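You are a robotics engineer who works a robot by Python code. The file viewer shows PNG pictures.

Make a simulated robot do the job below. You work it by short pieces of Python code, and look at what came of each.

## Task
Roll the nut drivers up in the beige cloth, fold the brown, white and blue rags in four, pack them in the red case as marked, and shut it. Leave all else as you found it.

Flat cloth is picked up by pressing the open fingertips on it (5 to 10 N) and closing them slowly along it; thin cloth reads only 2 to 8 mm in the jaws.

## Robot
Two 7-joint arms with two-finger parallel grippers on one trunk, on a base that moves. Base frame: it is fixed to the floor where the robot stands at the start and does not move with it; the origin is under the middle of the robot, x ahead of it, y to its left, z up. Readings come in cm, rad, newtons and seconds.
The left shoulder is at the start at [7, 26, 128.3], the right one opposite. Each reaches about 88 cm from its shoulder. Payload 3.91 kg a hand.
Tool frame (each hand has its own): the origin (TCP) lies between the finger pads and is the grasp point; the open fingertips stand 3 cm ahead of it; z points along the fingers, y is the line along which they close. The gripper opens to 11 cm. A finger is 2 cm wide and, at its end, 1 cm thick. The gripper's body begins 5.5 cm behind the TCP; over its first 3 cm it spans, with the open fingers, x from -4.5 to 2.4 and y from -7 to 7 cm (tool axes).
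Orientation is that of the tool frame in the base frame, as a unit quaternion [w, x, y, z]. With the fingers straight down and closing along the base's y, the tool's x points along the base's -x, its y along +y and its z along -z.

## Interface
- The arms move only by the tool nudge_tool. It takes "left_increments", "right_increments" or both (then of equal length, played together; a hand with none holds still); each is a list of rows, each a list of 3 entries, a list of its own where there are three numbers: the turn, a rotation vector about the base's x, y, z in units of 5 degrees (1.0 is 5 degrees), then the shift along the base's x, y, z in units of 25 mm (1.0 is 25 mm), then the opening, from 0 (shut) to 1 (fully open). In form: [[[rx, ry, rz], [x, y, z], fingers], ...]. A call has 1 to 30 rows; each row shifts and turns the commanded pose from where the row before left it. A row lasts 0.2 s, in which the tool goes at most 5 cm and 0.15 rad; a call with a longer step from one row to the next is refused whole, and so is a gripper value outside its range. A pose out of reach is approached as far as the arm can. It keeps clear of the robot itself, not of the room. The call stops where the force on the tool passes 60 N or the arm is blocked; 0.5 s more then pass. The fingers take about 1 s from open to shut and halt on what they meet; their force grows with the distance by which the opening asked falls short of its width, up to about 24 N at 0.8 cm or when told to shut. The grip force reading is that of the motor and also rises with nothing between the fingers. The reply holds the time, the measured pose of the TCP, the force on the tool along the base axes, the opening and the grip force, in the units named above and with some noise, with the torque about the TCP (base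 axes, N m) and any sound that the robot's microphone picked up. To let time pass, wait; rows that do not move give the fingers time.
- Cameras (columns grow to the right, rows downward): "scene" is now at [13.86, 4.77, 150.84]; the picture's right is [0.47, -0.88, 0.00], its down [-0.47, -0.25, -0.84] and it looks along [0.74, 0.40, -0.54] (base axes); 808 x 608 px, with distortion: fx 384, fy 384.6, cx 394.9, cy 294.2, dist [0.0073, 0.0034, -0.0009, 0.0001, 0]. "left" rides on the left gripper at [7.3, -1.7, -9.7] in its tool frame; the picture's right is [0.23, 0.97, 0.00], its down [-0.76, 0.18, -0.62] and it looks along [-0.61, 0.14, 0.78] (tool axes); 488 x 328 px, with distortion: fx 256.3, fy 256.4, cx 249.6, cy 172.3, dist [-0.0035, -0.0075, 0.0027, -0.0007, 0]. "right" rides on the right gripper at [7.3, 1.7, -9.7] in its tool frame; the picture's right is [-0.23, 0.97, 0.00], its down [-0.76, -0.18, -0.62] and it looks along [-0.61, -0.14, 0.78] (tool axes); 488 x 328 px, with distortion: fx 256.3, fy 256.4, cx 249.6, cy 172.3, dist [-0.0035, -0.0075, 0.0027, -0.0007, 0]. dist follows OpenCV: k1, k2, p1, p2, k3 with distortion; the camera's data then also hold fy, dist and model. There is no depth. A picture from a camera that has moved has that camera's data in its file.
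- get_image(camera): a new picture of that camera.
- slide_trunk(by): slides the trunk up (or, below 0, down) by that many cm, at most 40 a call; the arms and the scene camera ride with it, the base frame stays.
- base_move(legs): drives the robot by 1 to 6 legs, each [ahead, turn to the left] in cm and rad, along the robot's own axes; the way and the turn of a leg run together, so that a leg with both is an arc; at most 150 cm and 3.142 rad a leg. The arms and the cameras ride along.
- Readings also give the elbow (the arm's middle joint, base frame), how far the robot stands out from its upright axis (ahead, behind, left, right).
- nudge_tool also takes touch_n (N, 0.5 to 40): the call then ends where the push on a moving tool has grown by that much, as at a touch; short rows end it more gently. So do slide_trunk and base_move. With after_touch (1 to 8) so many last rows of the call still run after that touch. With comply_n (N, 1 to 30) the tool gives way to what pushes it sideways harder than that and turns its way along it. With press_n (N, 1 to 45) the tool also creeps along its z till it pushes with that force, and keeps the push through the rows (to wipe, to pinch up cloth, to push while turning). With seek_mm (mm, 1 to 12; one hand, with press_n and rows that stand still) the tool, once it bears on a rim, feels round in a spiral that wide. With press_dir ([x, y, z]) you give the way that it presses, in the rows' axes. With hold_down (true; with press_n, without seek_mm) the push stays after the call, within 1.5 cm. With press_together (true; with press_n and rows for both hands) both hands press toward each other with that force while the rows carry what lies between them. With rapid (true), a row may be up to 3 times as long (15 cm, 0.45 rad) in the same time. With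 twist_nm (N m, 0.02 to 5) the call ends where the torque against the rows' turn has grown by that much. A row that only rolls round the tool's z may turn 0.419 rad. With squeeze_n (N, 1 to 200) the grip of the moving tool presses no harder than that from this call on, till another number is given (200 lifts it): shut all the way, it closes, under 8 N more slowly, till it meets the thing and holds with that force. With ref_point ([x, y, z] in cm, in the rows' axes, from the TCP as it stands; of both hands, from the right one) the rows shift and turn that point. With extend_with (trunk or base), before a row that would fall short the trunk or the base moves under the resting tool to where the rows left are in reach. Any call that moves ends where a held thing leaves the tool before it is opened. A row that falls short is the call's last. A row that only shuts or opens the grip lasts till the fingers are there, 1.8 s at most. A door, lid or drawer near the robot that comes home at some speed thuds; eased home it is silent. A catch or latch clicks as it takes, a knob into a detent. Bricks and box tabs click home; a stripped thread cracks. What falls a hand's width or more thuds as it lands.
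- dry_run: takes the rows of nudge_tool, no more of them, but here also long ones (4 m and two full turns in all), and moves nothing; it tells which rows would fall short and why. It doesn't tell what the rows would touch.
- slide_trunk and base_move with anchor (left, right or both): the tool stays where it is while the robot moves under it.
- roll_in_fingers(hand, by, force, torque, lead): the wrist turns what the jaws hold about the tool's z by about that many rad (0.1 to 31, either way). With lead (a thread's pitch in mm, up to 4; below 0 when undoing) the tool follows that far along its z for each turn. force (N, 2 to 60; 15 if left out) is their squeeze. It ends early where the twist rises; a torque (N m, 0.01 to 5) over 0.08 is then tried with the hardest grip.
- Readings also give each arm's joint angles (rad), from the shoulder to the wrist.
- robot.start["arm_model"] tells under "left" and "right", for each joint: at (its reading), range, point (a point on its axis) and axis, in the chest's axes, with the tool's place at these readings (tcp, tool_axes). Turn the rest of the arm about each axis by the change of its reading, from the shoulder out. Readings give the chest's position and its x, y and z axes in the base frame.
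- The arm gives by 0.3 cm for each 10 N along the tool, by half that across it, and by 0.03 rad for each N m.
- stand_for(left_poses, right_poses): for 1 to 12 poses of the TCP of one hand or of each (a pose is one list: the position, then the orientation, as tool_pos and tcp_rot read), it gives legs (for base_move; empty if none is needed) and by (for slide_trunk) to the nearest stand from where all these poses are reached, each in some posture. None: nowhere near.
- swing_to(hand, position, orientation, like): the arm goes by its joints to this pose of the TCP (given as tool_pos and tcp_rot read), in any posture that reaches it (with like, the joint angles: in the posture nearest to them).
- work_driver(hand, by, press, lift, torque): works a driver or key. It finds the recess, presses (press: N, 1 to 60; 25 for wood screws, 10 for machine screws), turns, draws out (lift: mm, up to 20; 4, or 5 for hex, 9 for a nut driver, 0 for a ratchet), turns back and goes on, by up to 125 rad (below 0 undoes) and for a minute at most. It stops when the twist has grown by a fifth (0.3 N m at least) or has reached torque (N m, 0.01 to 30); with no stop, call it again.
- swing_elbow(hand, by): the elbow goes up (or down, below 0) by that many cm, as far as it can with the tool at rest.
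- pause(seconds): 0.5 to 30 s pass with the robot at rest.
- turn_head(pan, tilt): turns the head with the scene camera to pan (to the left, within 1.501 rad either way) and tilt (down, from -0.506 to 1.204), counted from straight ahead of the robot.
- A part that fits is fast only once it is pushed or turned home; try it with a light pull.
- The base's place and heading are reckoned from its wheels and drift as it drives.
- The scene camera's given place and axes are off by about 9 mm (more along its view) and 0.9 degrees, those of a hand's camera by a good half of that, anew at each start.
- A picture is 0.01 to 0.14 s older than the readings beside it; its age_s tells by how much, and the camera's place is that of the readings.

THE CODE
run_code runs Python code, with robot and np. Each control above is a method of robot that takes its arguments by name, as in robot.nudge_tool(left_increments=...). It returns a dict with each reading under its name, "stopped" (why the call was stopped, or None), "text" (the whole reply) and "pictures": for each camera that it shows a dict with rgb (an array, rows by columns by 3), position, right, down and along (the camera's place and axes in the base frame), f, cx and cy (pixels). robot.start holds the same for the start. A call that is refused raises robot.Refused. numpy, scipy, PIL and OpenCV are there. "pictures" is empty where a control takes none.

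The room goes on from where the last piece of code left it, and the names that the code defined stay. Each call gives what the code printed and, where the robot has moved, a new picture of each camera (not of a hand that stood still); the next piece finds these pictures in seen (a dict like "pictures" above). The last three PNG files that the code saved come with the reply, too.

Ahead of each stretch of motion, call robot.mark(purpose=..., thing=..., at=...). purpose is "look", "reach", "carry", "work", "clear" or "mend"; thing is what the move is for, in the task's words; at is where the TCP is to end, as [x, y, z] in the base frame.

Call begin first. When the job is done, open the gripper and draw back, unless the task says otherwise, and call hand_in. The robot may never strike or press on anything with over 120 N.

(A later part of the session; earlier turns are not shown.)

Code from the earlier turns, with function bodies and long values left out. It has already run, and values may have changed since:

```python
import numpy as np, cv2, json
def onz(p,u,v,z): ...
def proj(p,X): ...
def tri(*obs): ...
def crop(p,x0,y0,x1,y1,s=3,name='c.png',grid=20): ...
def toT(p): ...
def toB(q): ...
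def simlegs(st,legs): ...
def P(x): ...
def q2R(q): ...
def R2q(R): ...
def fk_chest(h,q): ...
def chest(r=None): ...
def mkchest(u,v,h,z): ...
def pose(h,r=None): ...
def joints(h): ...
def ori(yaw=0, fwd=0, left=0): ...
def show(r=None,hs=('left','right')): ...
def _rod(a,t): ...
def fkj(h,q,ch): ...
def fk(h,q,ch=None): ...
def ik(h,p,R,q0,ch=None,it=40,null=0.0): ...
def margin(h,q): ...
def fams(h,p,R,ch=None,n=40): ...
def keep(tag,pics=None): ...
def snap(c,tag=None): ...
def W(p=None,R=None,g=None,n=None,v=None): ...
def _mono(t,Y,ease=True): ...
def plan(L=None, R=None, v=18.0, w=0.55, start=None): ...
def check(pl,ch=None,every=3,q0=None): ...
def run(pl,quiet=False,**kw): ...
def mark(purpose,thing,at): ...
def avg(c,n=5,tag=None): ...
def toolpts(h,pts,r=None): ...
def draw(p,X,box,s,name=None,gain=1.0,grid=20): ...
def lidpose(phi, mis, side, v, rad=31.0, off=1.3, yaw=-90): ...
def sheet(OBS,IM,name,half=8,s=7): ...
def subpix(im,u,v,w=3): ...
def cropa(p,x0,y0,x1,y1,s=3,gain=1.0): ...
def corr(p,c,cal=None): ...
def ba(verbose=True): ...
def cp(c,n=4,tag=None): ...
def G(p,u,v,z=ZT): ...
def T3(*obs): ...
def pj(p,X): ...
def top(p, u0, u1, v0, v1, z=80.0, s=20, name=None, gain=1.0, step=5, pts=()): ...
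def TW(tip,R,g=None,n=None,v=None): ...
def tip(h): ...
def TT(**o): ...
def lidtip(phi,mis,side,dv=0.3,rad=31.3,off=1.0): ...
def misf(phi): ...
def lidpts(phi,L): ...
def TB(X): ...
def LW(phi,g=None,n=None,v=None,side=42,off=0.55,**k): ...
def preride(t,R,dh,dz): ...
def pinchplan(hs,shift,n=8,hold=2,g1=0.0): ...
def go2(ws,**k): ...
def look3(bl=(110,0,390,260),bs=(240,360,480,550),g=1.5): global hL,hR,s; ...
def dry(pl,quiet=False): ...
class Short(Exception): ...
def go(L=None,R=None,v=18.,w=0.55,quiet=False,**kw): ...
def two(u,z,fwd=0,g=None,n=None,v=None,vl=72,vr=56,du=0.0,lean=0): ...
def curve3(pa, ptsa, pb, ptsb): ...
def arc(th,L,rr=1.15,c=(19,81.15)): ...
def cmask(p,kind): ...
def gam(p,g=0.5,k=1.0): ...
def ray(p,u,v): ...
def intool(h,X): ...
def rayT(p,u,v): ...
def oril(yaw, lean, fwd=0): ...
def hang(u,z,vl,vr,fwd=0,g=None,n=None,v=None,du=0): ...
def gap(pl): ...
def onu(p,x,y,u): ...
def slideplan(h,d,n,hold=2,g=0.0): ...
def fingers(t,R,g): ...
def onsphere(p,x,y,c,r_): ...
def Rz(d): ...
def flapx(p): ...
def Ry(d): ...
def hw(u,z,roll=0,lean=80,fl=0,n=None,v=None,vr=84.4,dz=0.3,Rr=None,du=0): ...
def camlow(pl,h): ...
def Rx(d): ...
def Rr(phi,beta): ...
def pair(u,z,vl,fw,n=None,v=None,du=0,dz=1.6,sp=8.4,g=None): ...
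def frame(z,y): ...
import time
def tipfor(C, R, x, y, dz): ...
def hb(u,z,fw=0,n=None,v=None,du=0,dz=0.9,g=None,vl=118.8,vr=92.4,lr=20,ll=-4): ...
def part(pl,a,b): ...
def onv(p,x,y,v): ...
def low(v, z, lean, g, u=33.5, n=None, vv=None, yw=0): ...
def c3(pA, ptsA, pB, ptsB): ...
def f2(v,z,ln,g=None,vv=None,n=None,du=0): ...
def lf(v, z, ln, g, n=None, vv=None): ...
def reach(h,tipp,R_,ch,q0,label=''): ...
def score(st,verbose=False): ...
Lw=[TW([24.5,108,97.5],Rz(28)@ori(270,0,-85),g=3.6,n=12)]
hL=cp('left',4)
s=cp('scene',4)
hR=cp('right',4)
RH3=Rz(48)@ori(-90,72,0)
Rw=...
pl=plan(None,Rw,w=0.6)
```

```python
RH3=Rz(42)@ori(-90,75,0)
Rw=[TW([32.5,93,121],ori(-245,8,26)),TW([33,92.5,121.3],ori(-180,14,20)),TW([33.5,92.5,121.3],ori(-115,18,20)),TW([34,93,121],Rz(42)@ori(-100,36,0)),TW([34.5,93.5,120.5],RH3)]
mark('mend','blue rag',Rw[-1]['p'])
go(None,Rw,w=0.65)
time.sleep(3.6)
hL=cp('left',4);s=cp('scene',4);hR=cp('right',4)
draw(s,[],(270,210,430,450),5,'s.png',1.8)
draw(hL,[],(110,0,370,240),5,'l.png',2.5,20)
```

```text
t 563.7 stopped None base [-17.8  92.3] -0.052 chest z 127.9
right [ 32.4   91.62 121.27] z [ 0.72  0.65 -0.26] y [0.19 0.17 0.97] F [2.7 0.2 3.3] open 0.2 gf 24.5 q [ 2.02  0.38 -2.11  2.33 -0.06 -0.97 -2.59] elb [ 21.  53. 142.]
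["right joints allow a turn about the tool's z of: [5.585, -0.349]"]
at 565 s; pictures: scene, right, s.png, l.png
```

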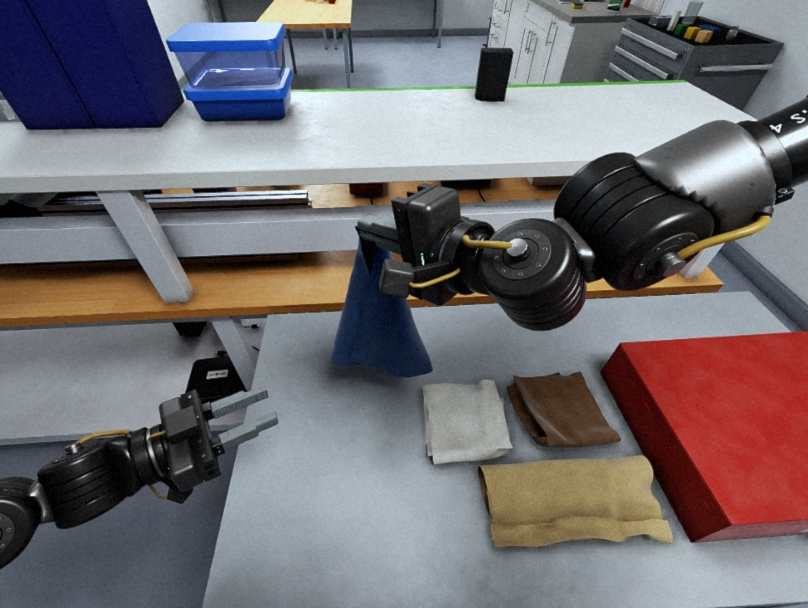

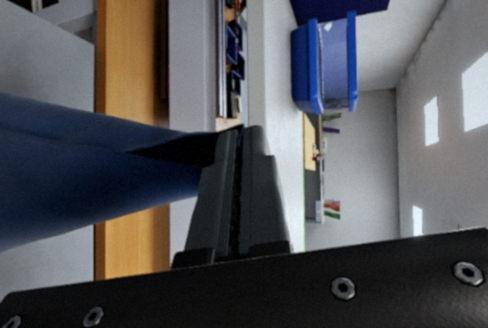

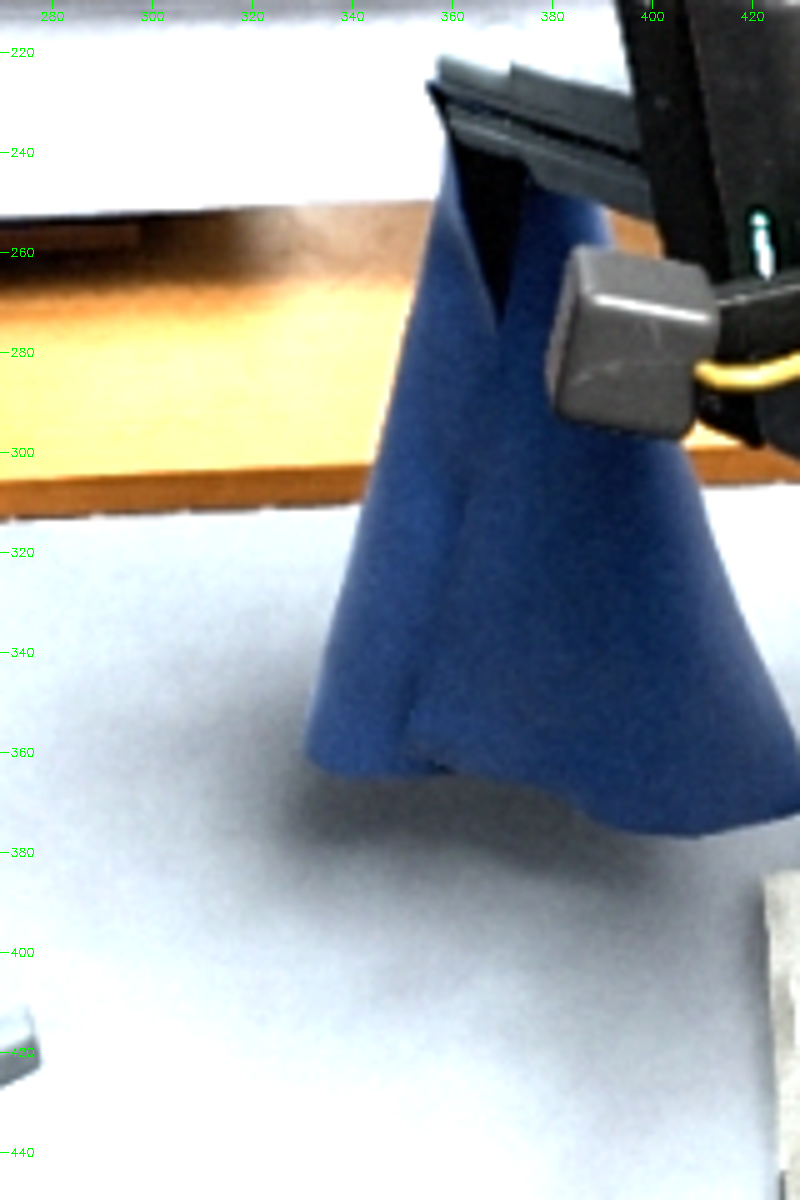

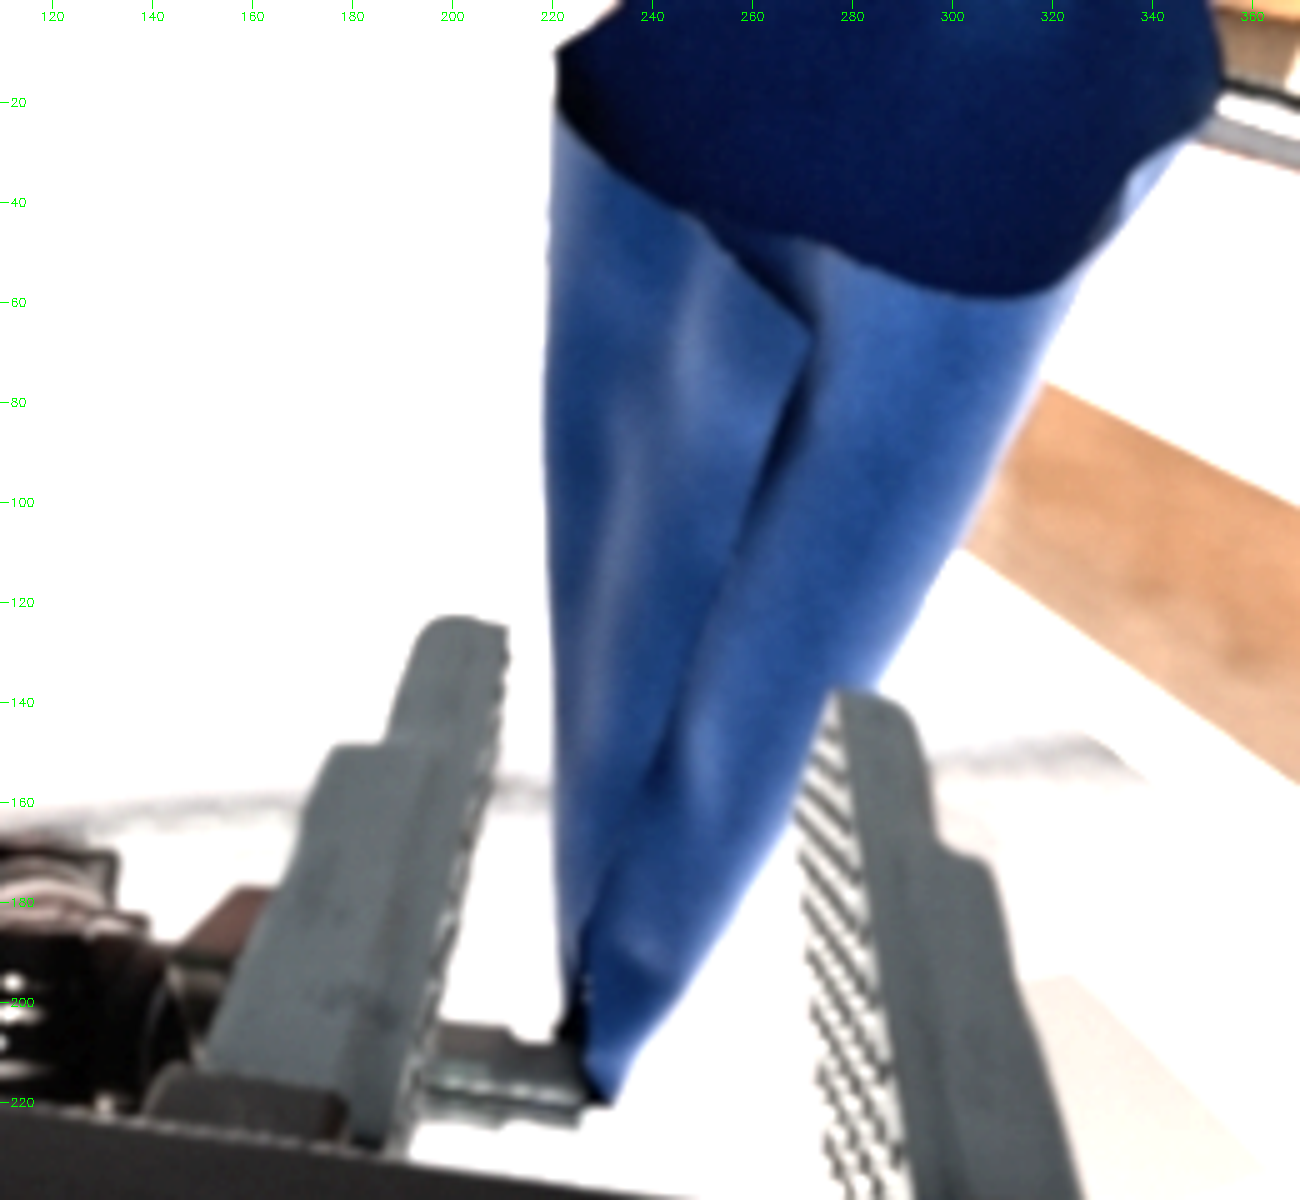

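```python
print('C',T3((s,349,358),(hL,272,66)))
print('C bottom');
for o in curve3(s,[(356,362),(364,364.5),(375,366),(385,370),(395,375),(408,377)],hL,[(272,66),(260,54),(248,43),(238,37),(228,29),(221,21)]): print(o)
print('C edge')
for o in curve3(s,[(351,350),(355,335),(360,315),(365,295),(370,275)],hL,[(272,66),(266,80),(261,97),(256,112),(248,135),(238,163),(228,186)]): print(o)
print('B bottom')
for o in curve3(s,[(331,360),(336,364.5),(345,365),(355,364.3)],hL,[(325,53),(312,59),(295,57),(280,51),(268,47),(255,45)]): print(o)
draw(s,[],(320,320,400,385),16,'s.png',3,10)
draw(hL,[],(215,10,345,130),10,'l.png',4,10)
```

```text
C (array([33.11, 97.3 , 95.34]), [0.21, 0.21])
C bottom
([32.8, 96.3, 95.0], 0.01)
([32.5, 95.0, 94.6], 0.01)
([32.3, 93.2, 94.2], 0.01)
([31.7, 91.6, 93.9], 0.0)
([31.0, 90.0, 93.4], 0.01)
([30.9, 87.9, 92.9], 0.09)
C edge
([32.9, 96.9, 98.1], 0.01)
([33.2, 96.0, 101.5], 0.01)
([33.5, 95.0, 105.7], 0.01)
([33.7, 94.0, 109.5], 0.01)
([33.7, 93.2, 113.3], 0.01)
B bottom
([34.4, 100.7, 93.5], 0.01)
([33.3, 99.7, 93.7], 0.0)
([33.1, 98.2, 93.7], 0.01)
([33.1, 96.6, 93.8], 0.0)
at 565 s; pictures: s.png, l.png
```

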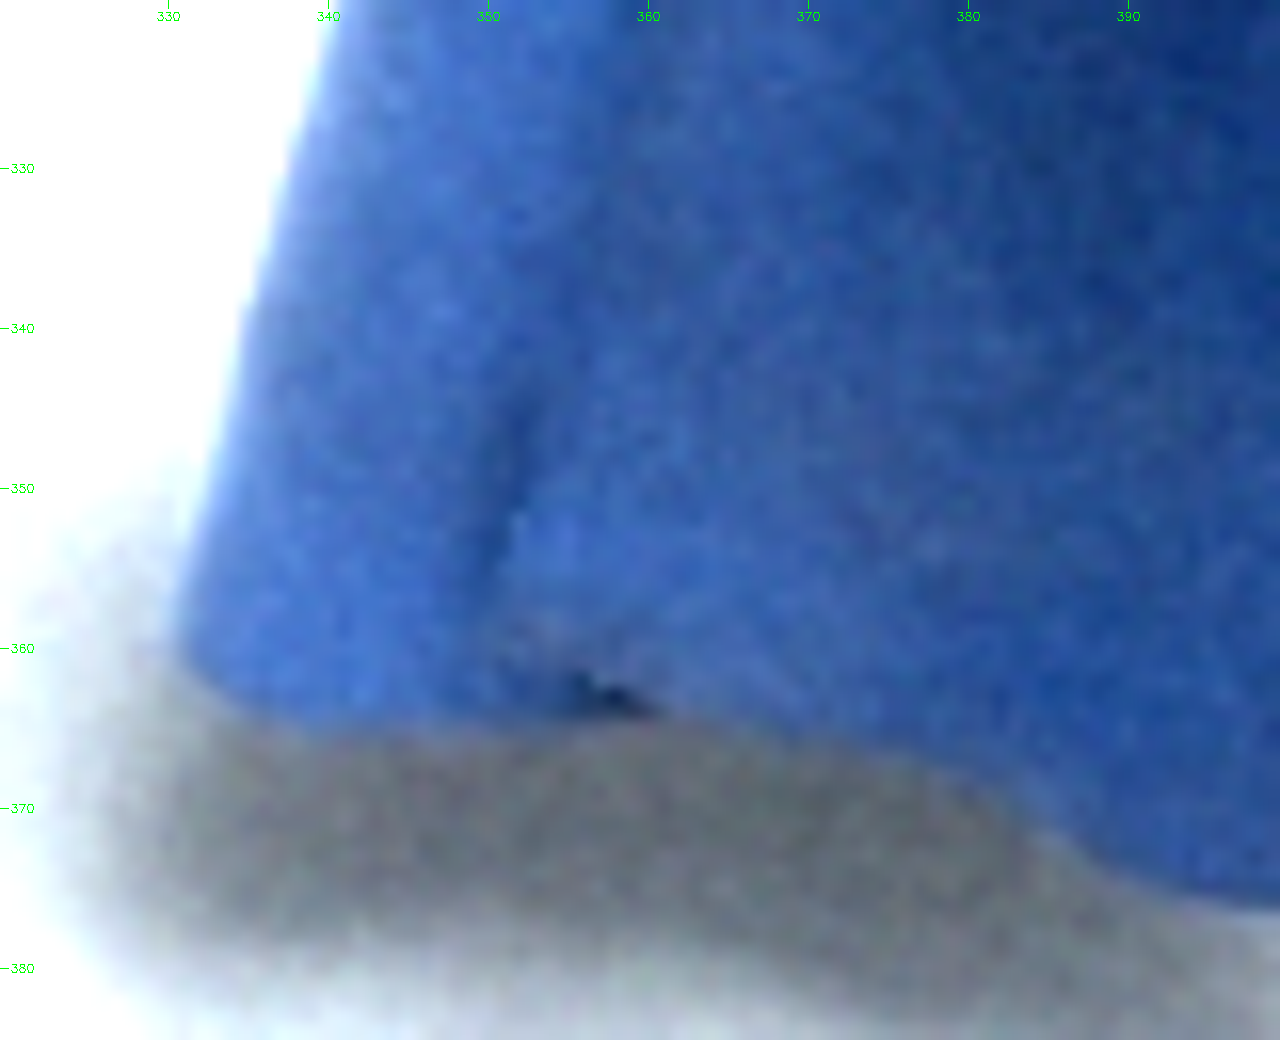

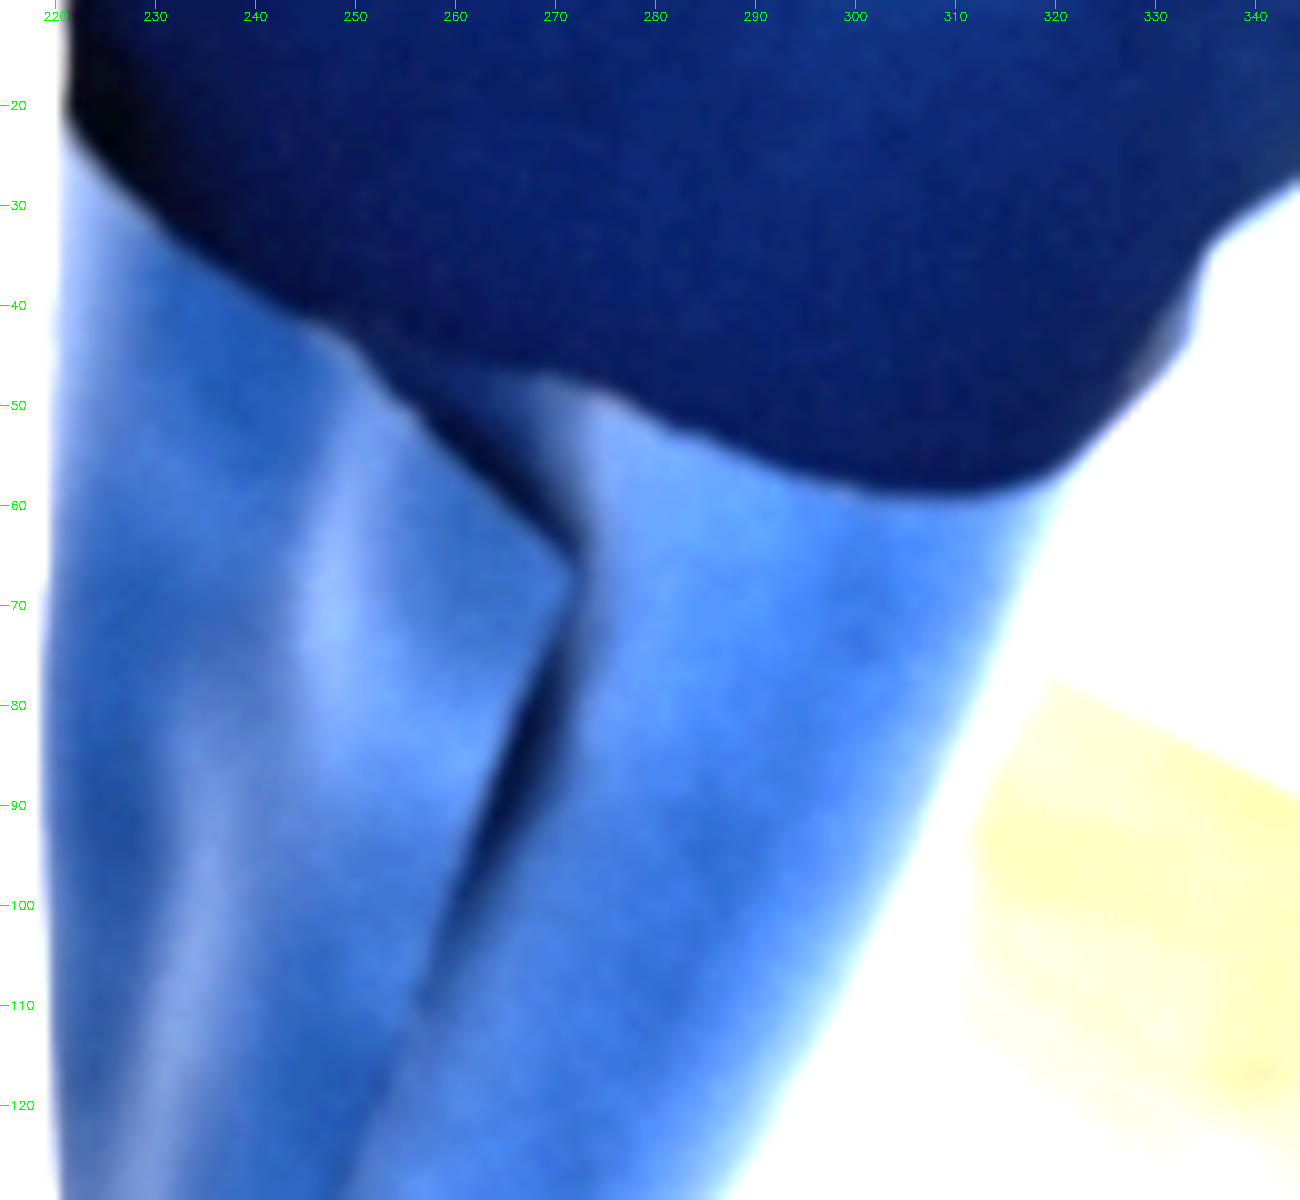

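```python
RL4=Rz(38)@ori(270,0,-86)
def far(p,g,R_=RL4,n=None,v=None): return TW(np.array(p,float)-R_[:,1]*g/2,R_,g,n,v)
print(RL4[:,1],RL4[:,2])
Lw=[far([30.5,99.2,96.4],5.0,v=10),far([32.6,98.3,96.3],5.0,v=6),far([35.3,98.1,96.3],5.0,v=5)]
pl=plan(Lw);check(pl);camlow(pl,'left')
mark('mend','blue rag',Lw[-1]['p'])
go(Lw)
time.sleep(2.5)
hL=cp('left',4);s=cp('scene',4)
draw(s,[],(300,310,420,400),12,'s.png',2.6,10)
draw(hL,[],(150,20,370,240),6,'l.png',3.5,20)
```

```text
[7.88010754e-01 6.15661475e-01 2.21503715e-16] [ 0.61416175 -0.7860912  -0.06975647]
left rows 11 worst (np.float64(0.0), 11) min margin 0.33 q end [ 0.58  0.78 -1.4   2.02  0.38 -0.18  0.72] elbow [  3. 142. 104.] [  8. 151. 115.]
cam [ 21.1 106.2  88.9] end [ 23.8 106.   88.9] wrist [ 13.1 122.5  98.6]
t 567.7 stopped None base [-17.8  92.3] -0.052 chest z 127.89
left [31.49 98.85 96.46] z [ 0.62 -0.78 -0.07] y [0.79 0.62 0.  ] F [-1.3 -0.3 -1.5] open 5.04 gf 0.1 q [ 0.75  0.78 -1.68  2.02  0.56 -0.2   0.76] elb [ 11. 141. 107.]
["left joints allow a turn about the tool's z of: [3.84, -2.269]"]
at 570 s; pictures: scene, left, s.png, l.png
```

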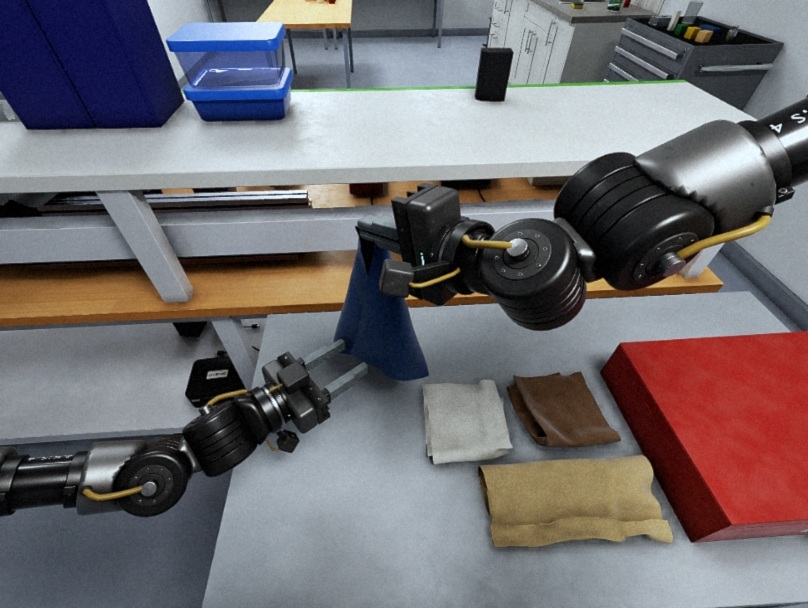

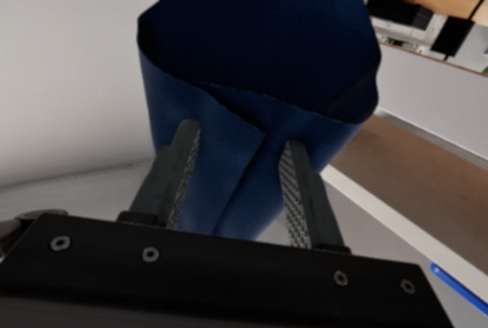

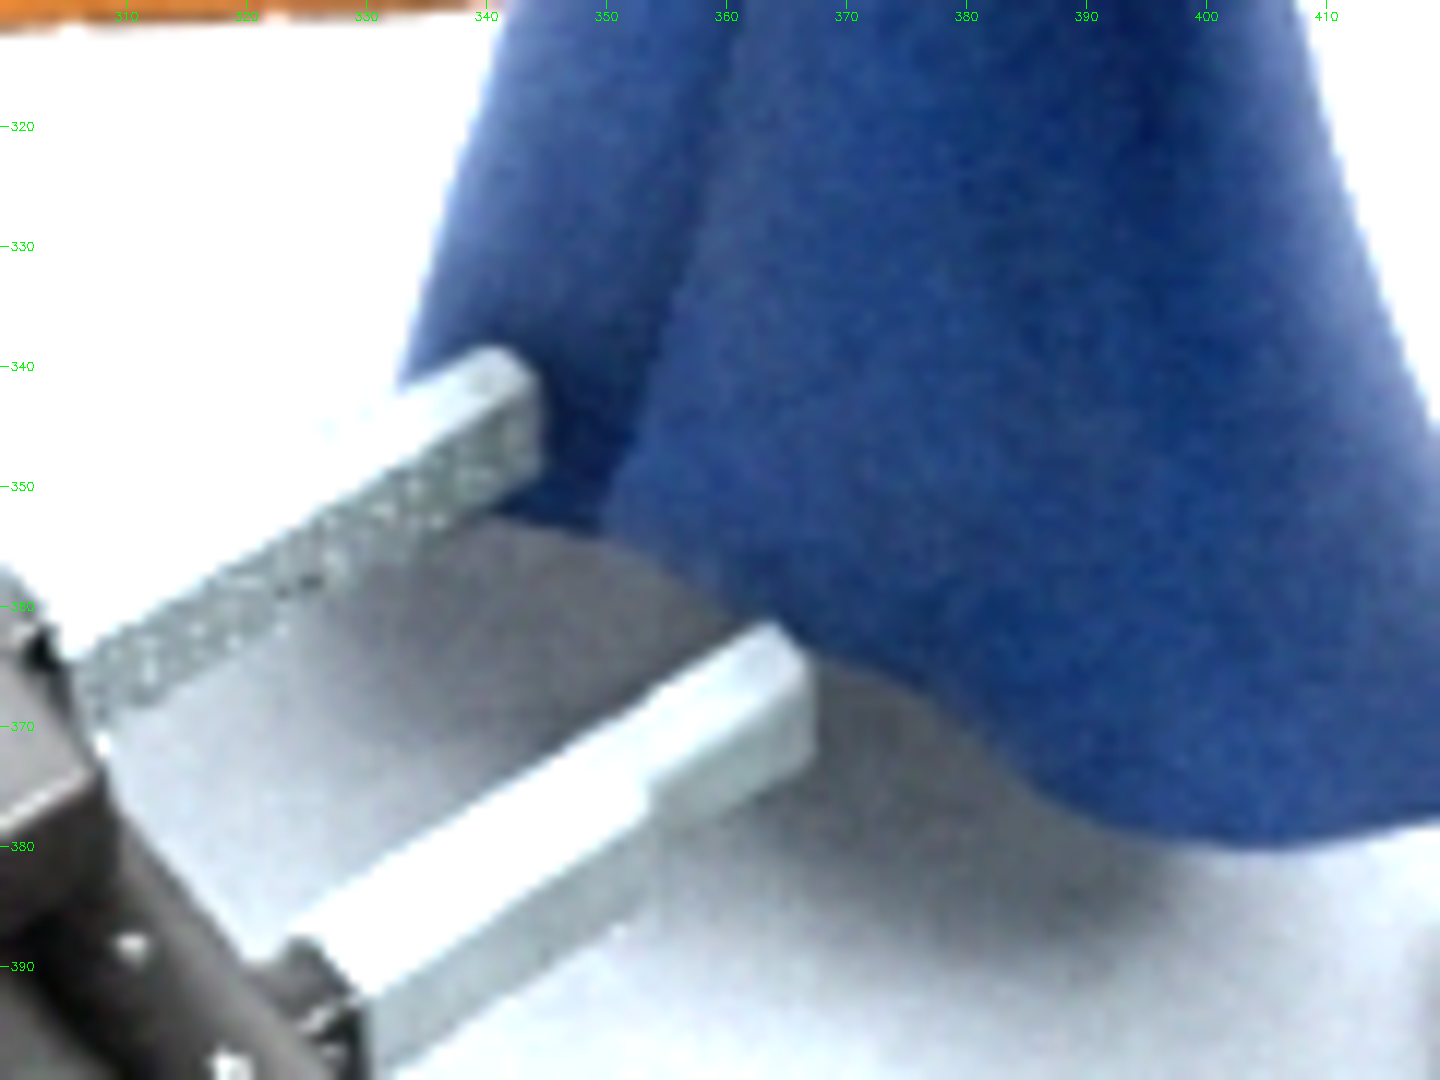

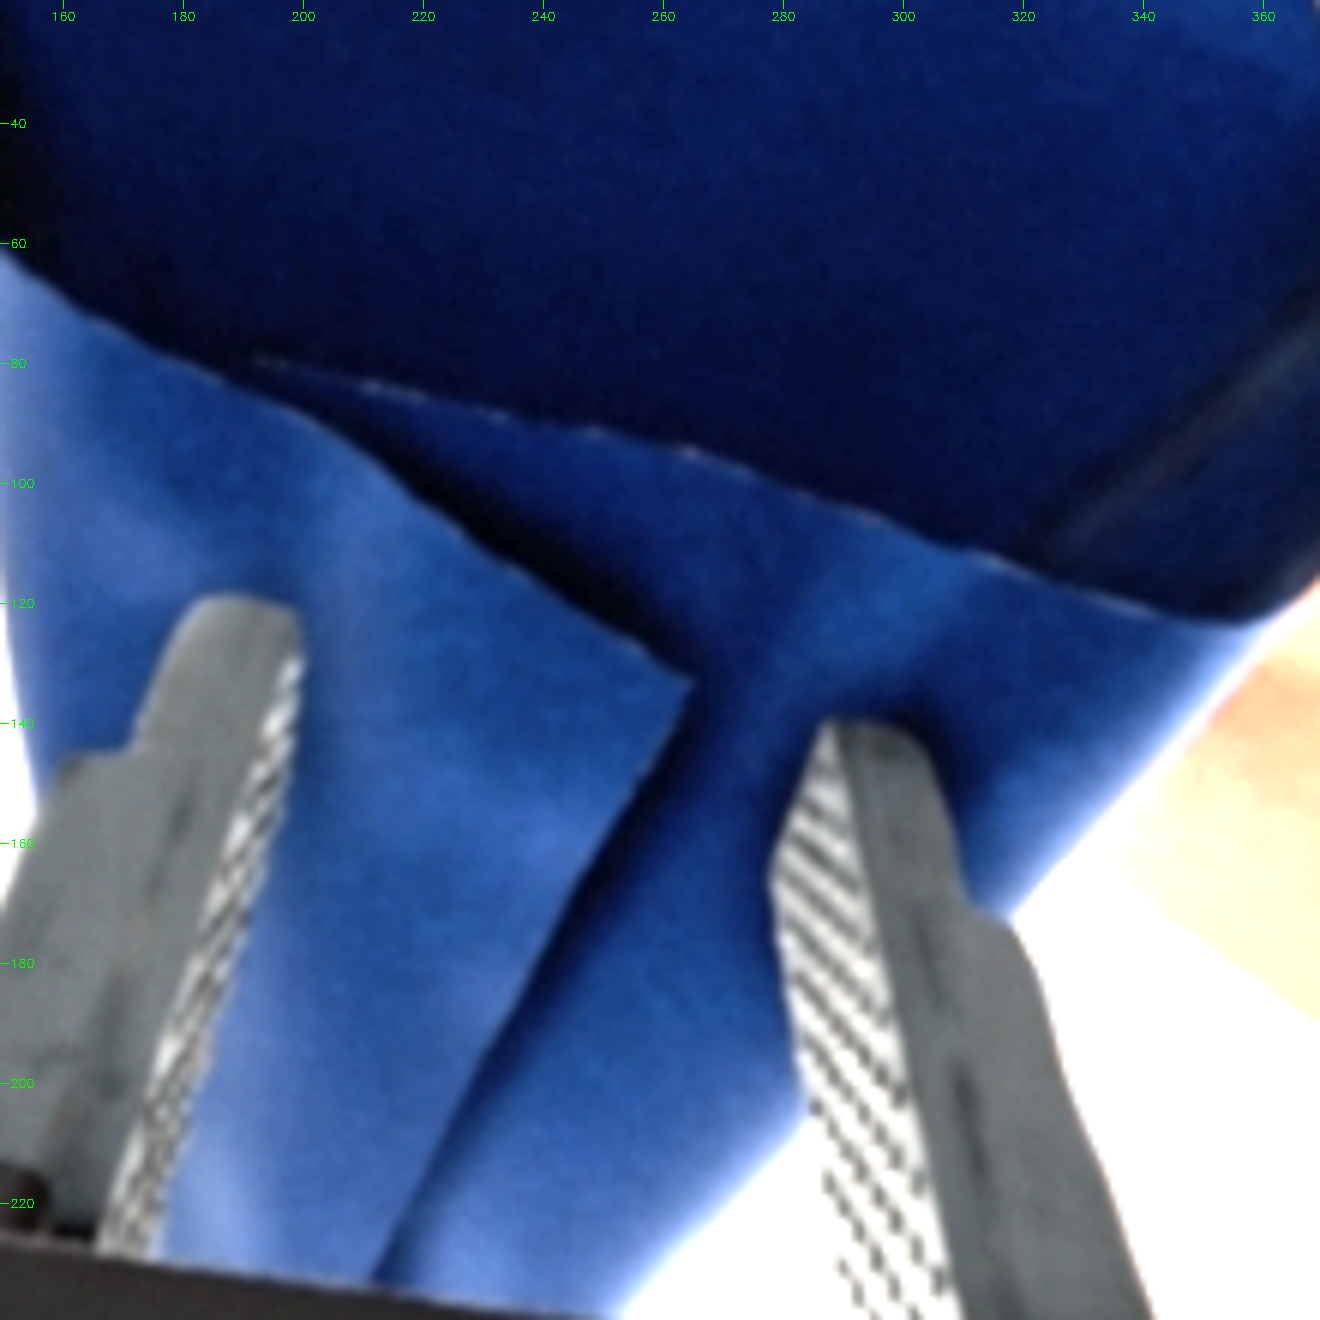

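```python
X,e=T3((s,349,354),(hL,265,133));print(X,e,np.round(intool('left',X),2))
for o in curve3(s,[(356,357.5),(364,362),(372,365.5)],hL,[(265,133),(245,122),(225,107),(205,92),(185,81),(165,72)]): print(o,np.round(intool('left',o[0]),1))
for o in curve3(s,[(351.5,347),(354,340),(357,328)],hL,[(265,133),(255,151),(243,172),(228,200),(212,232)]): print(o,np.round(intool('left',o[0]),1))
for o in curve3(s,[(341,352.3),(345,353),(349,354.3)],hL,[(345,122),(320,115),(295,106),(270,96),(245,91),(215,85)]): print(o,np.round(intool('left',o[0]),1))
```

```text
[34.11 97.41 95.28] [0.05, 0.05] [0.99 1.17 2.83]
([33.5, 96.3, 95.1], 0.0) [1.1 0.  3.3]
([32.9, 95.0, 94.7], 0.0) [ 1.5 -1.3  4. ]
([32.4, 93.7, 94.3], 0.01) [ 1.8 -2.5  4.8]
([34.0, 96.9, 97.4], 0.0) [-1.2  0.8  3. ]
([34.1, 96.3, 99.0], 0.0) [-2.8  0.5  3.4]
([34.0, 95.7, 102.1], 0.0) [-5.9  0.   3.6]
([35.9, 99.0, 93.5], 0.01) [2.8 3.6 2.8]
([35.7, 98.3, 93.5], 0.01) [2.8 3.  3.2]
([35.3, 97.6, 93.5], 0.01) [2.7 2.2 3.5]
at 570 s; pictures: none, as the robot has not moved
```

```python
RL5=Rz(8)@ori(270,0,-86)
Lw=[far([35.5,97.4,96.2],4.8,Rz(28)@ori(270,0,-86),n=3),far([35.1,95.0,96.1],4.2,RL5,n=5)]
go(Lw)
time.sleep(2.5)
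hL=cp('left',4);s=cp('scene',4)
draw(s,[],(300,310,420,400),12,'s.png',2.6,10)
draw(hL,[],(150,20,370,240),6,'l.png',3.5,20)
```

```text
t 571.7 stopped None base [-17.8  92.3] -0.052 chest z 127.91
left [32.61 97.72 96.31] z [ 0.14 -0.99 -0.07] y [0.99 0.14 0.  ] F [-1.4 -0.4 -1.1] open 4.14 gf 0.0 q [ 1.    0.76 -1.74  1.73  0.21  0.41  1.  ] elb [ 16. 141. 112.]
["left joints allow a turn about the tool's z of: [4.189, -2.094]"]
at 572 s; pictures: scene, left, s.png, l.png
```

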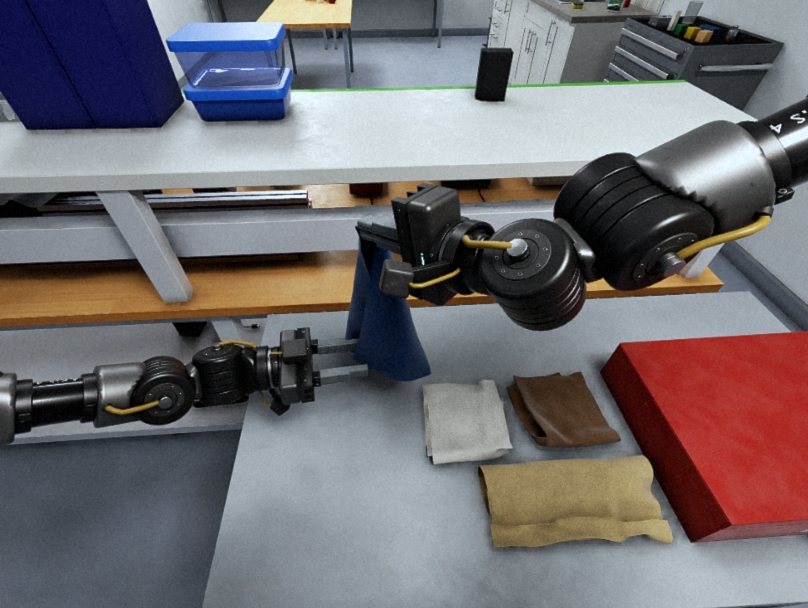

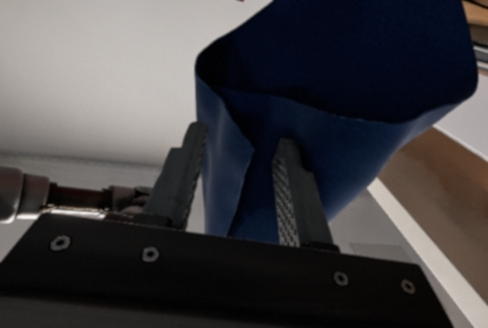

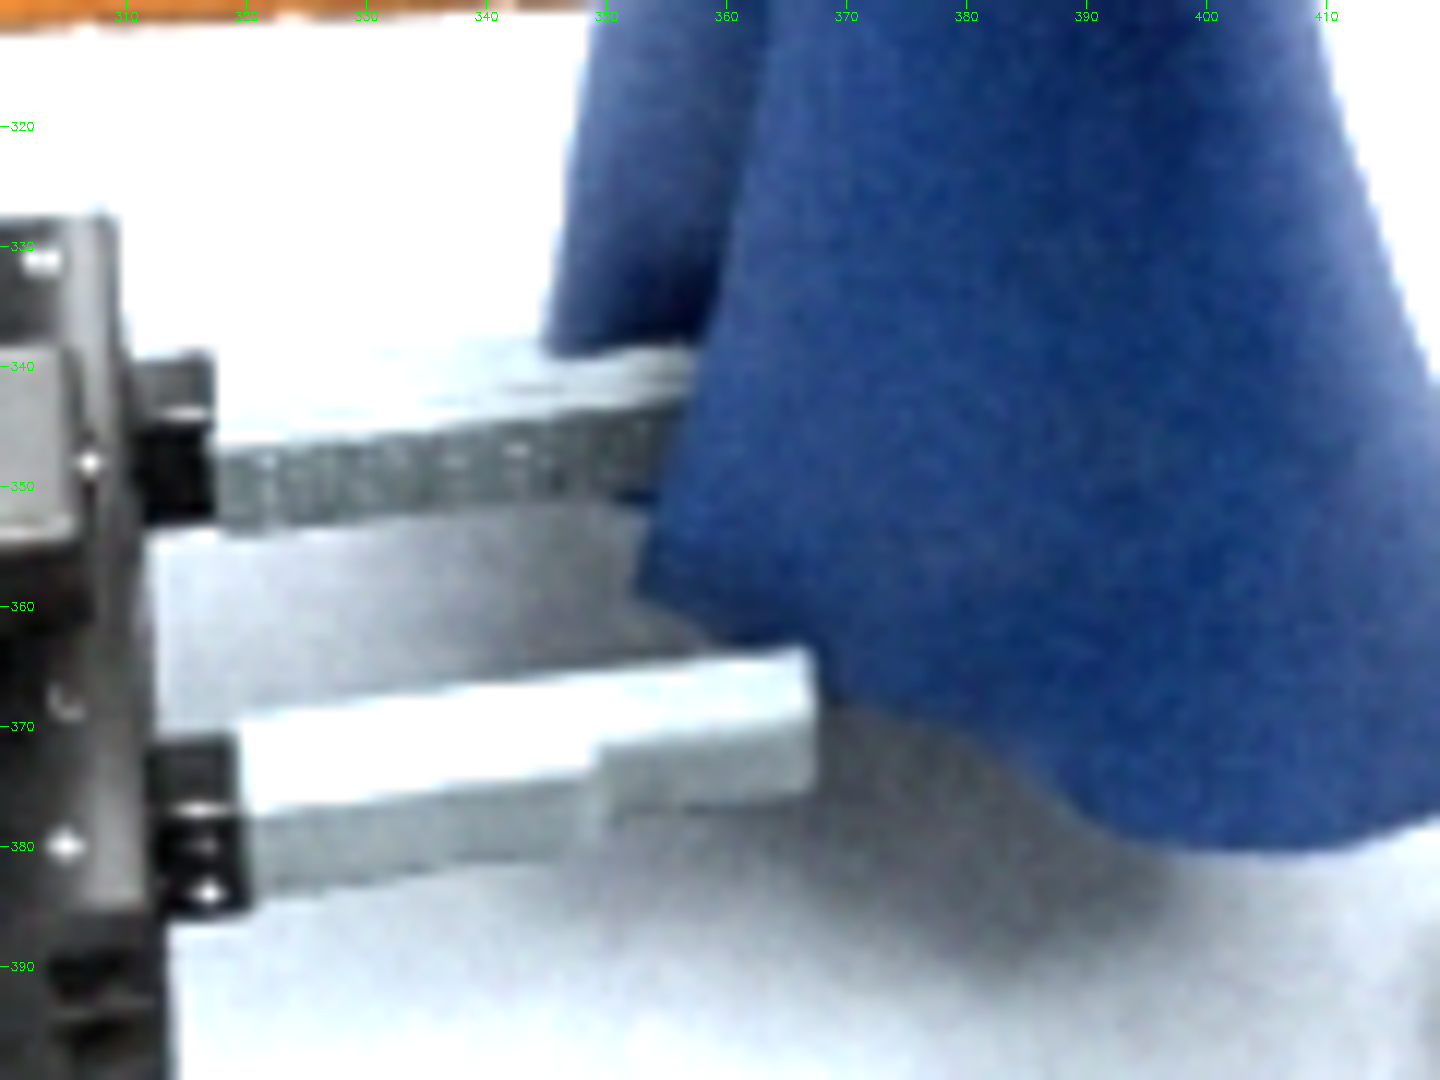

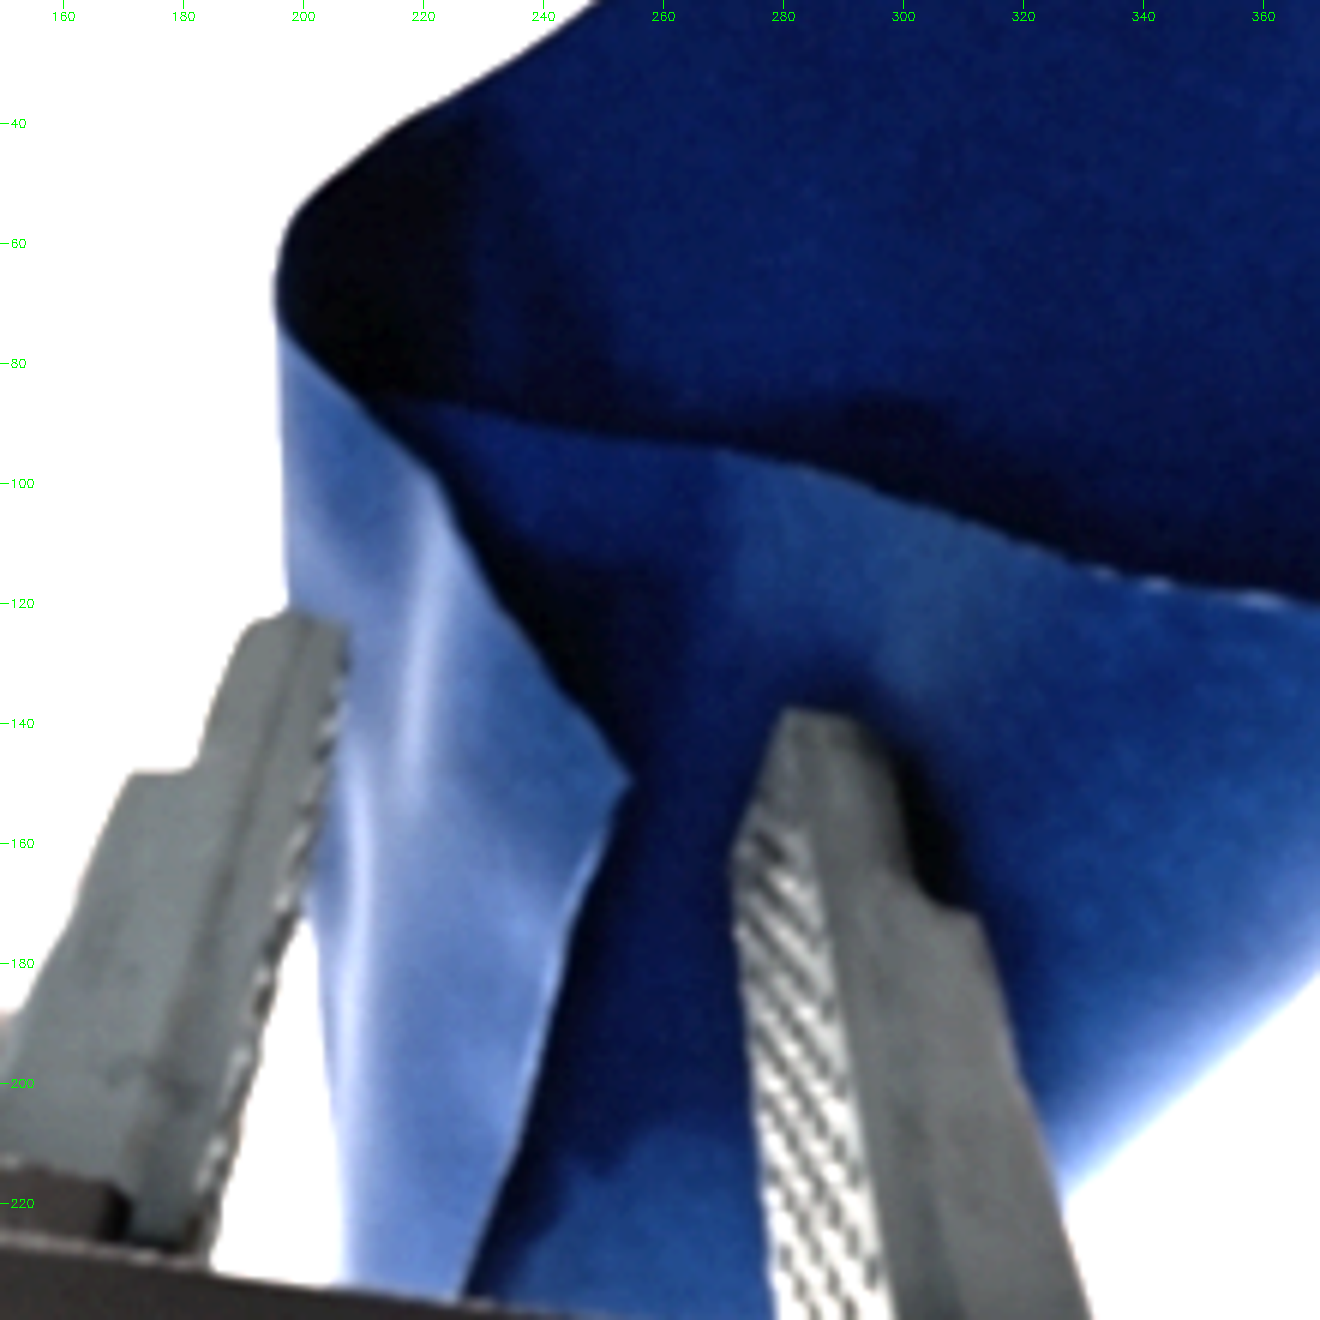

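```python
X,e=T3((s,352.5,359),(hL,255,149));print(X,e,np.round(intool('left',X),2))
t3=tip('left')+RL5@np.array([0.1,0.1,0.2])
go([TW(t3,RL5,g=0,n=6),W(n=3)])
hL=cp('left',4);s=cp('scene',4)
draw(s,[],(300,310,420,400),12,'s.png',2.6,10)
draw(hL,[],(150,20,370,240),6,'l.png',3.5,20)
print(tip('left'),tip('right'),np.linalg.norm(tip('left')-tip('right')))
```

```text
[33.25 96.87 95.22] [0.05, 0.05] [1.03 0.51 1.  ]
t 574.4 stopped None base [-17.8  92.3] -0.052 chest z 127.9
left [32.73 97.5  96.23] z [ 0.14 -0.99 -0.07] y [ 0.99  0.14 -0.  ] F [-1.3 -0.4 -1. ] open 0.2 gf 19.1 q [ 1.02  0.76 -1.77  1.72  0.22  0.41  1.02] elb [ 17. 140. 112.]
["left joints allow a turn about the tool's z of: [4.189, -2.094]"]
[33.15271583 94.53689738 96.00842898] [ 34.59659324  93.50600897 120.47172966] 24.52754763460856
at 575 s; pictures: scene, left, s.png, l.png
```

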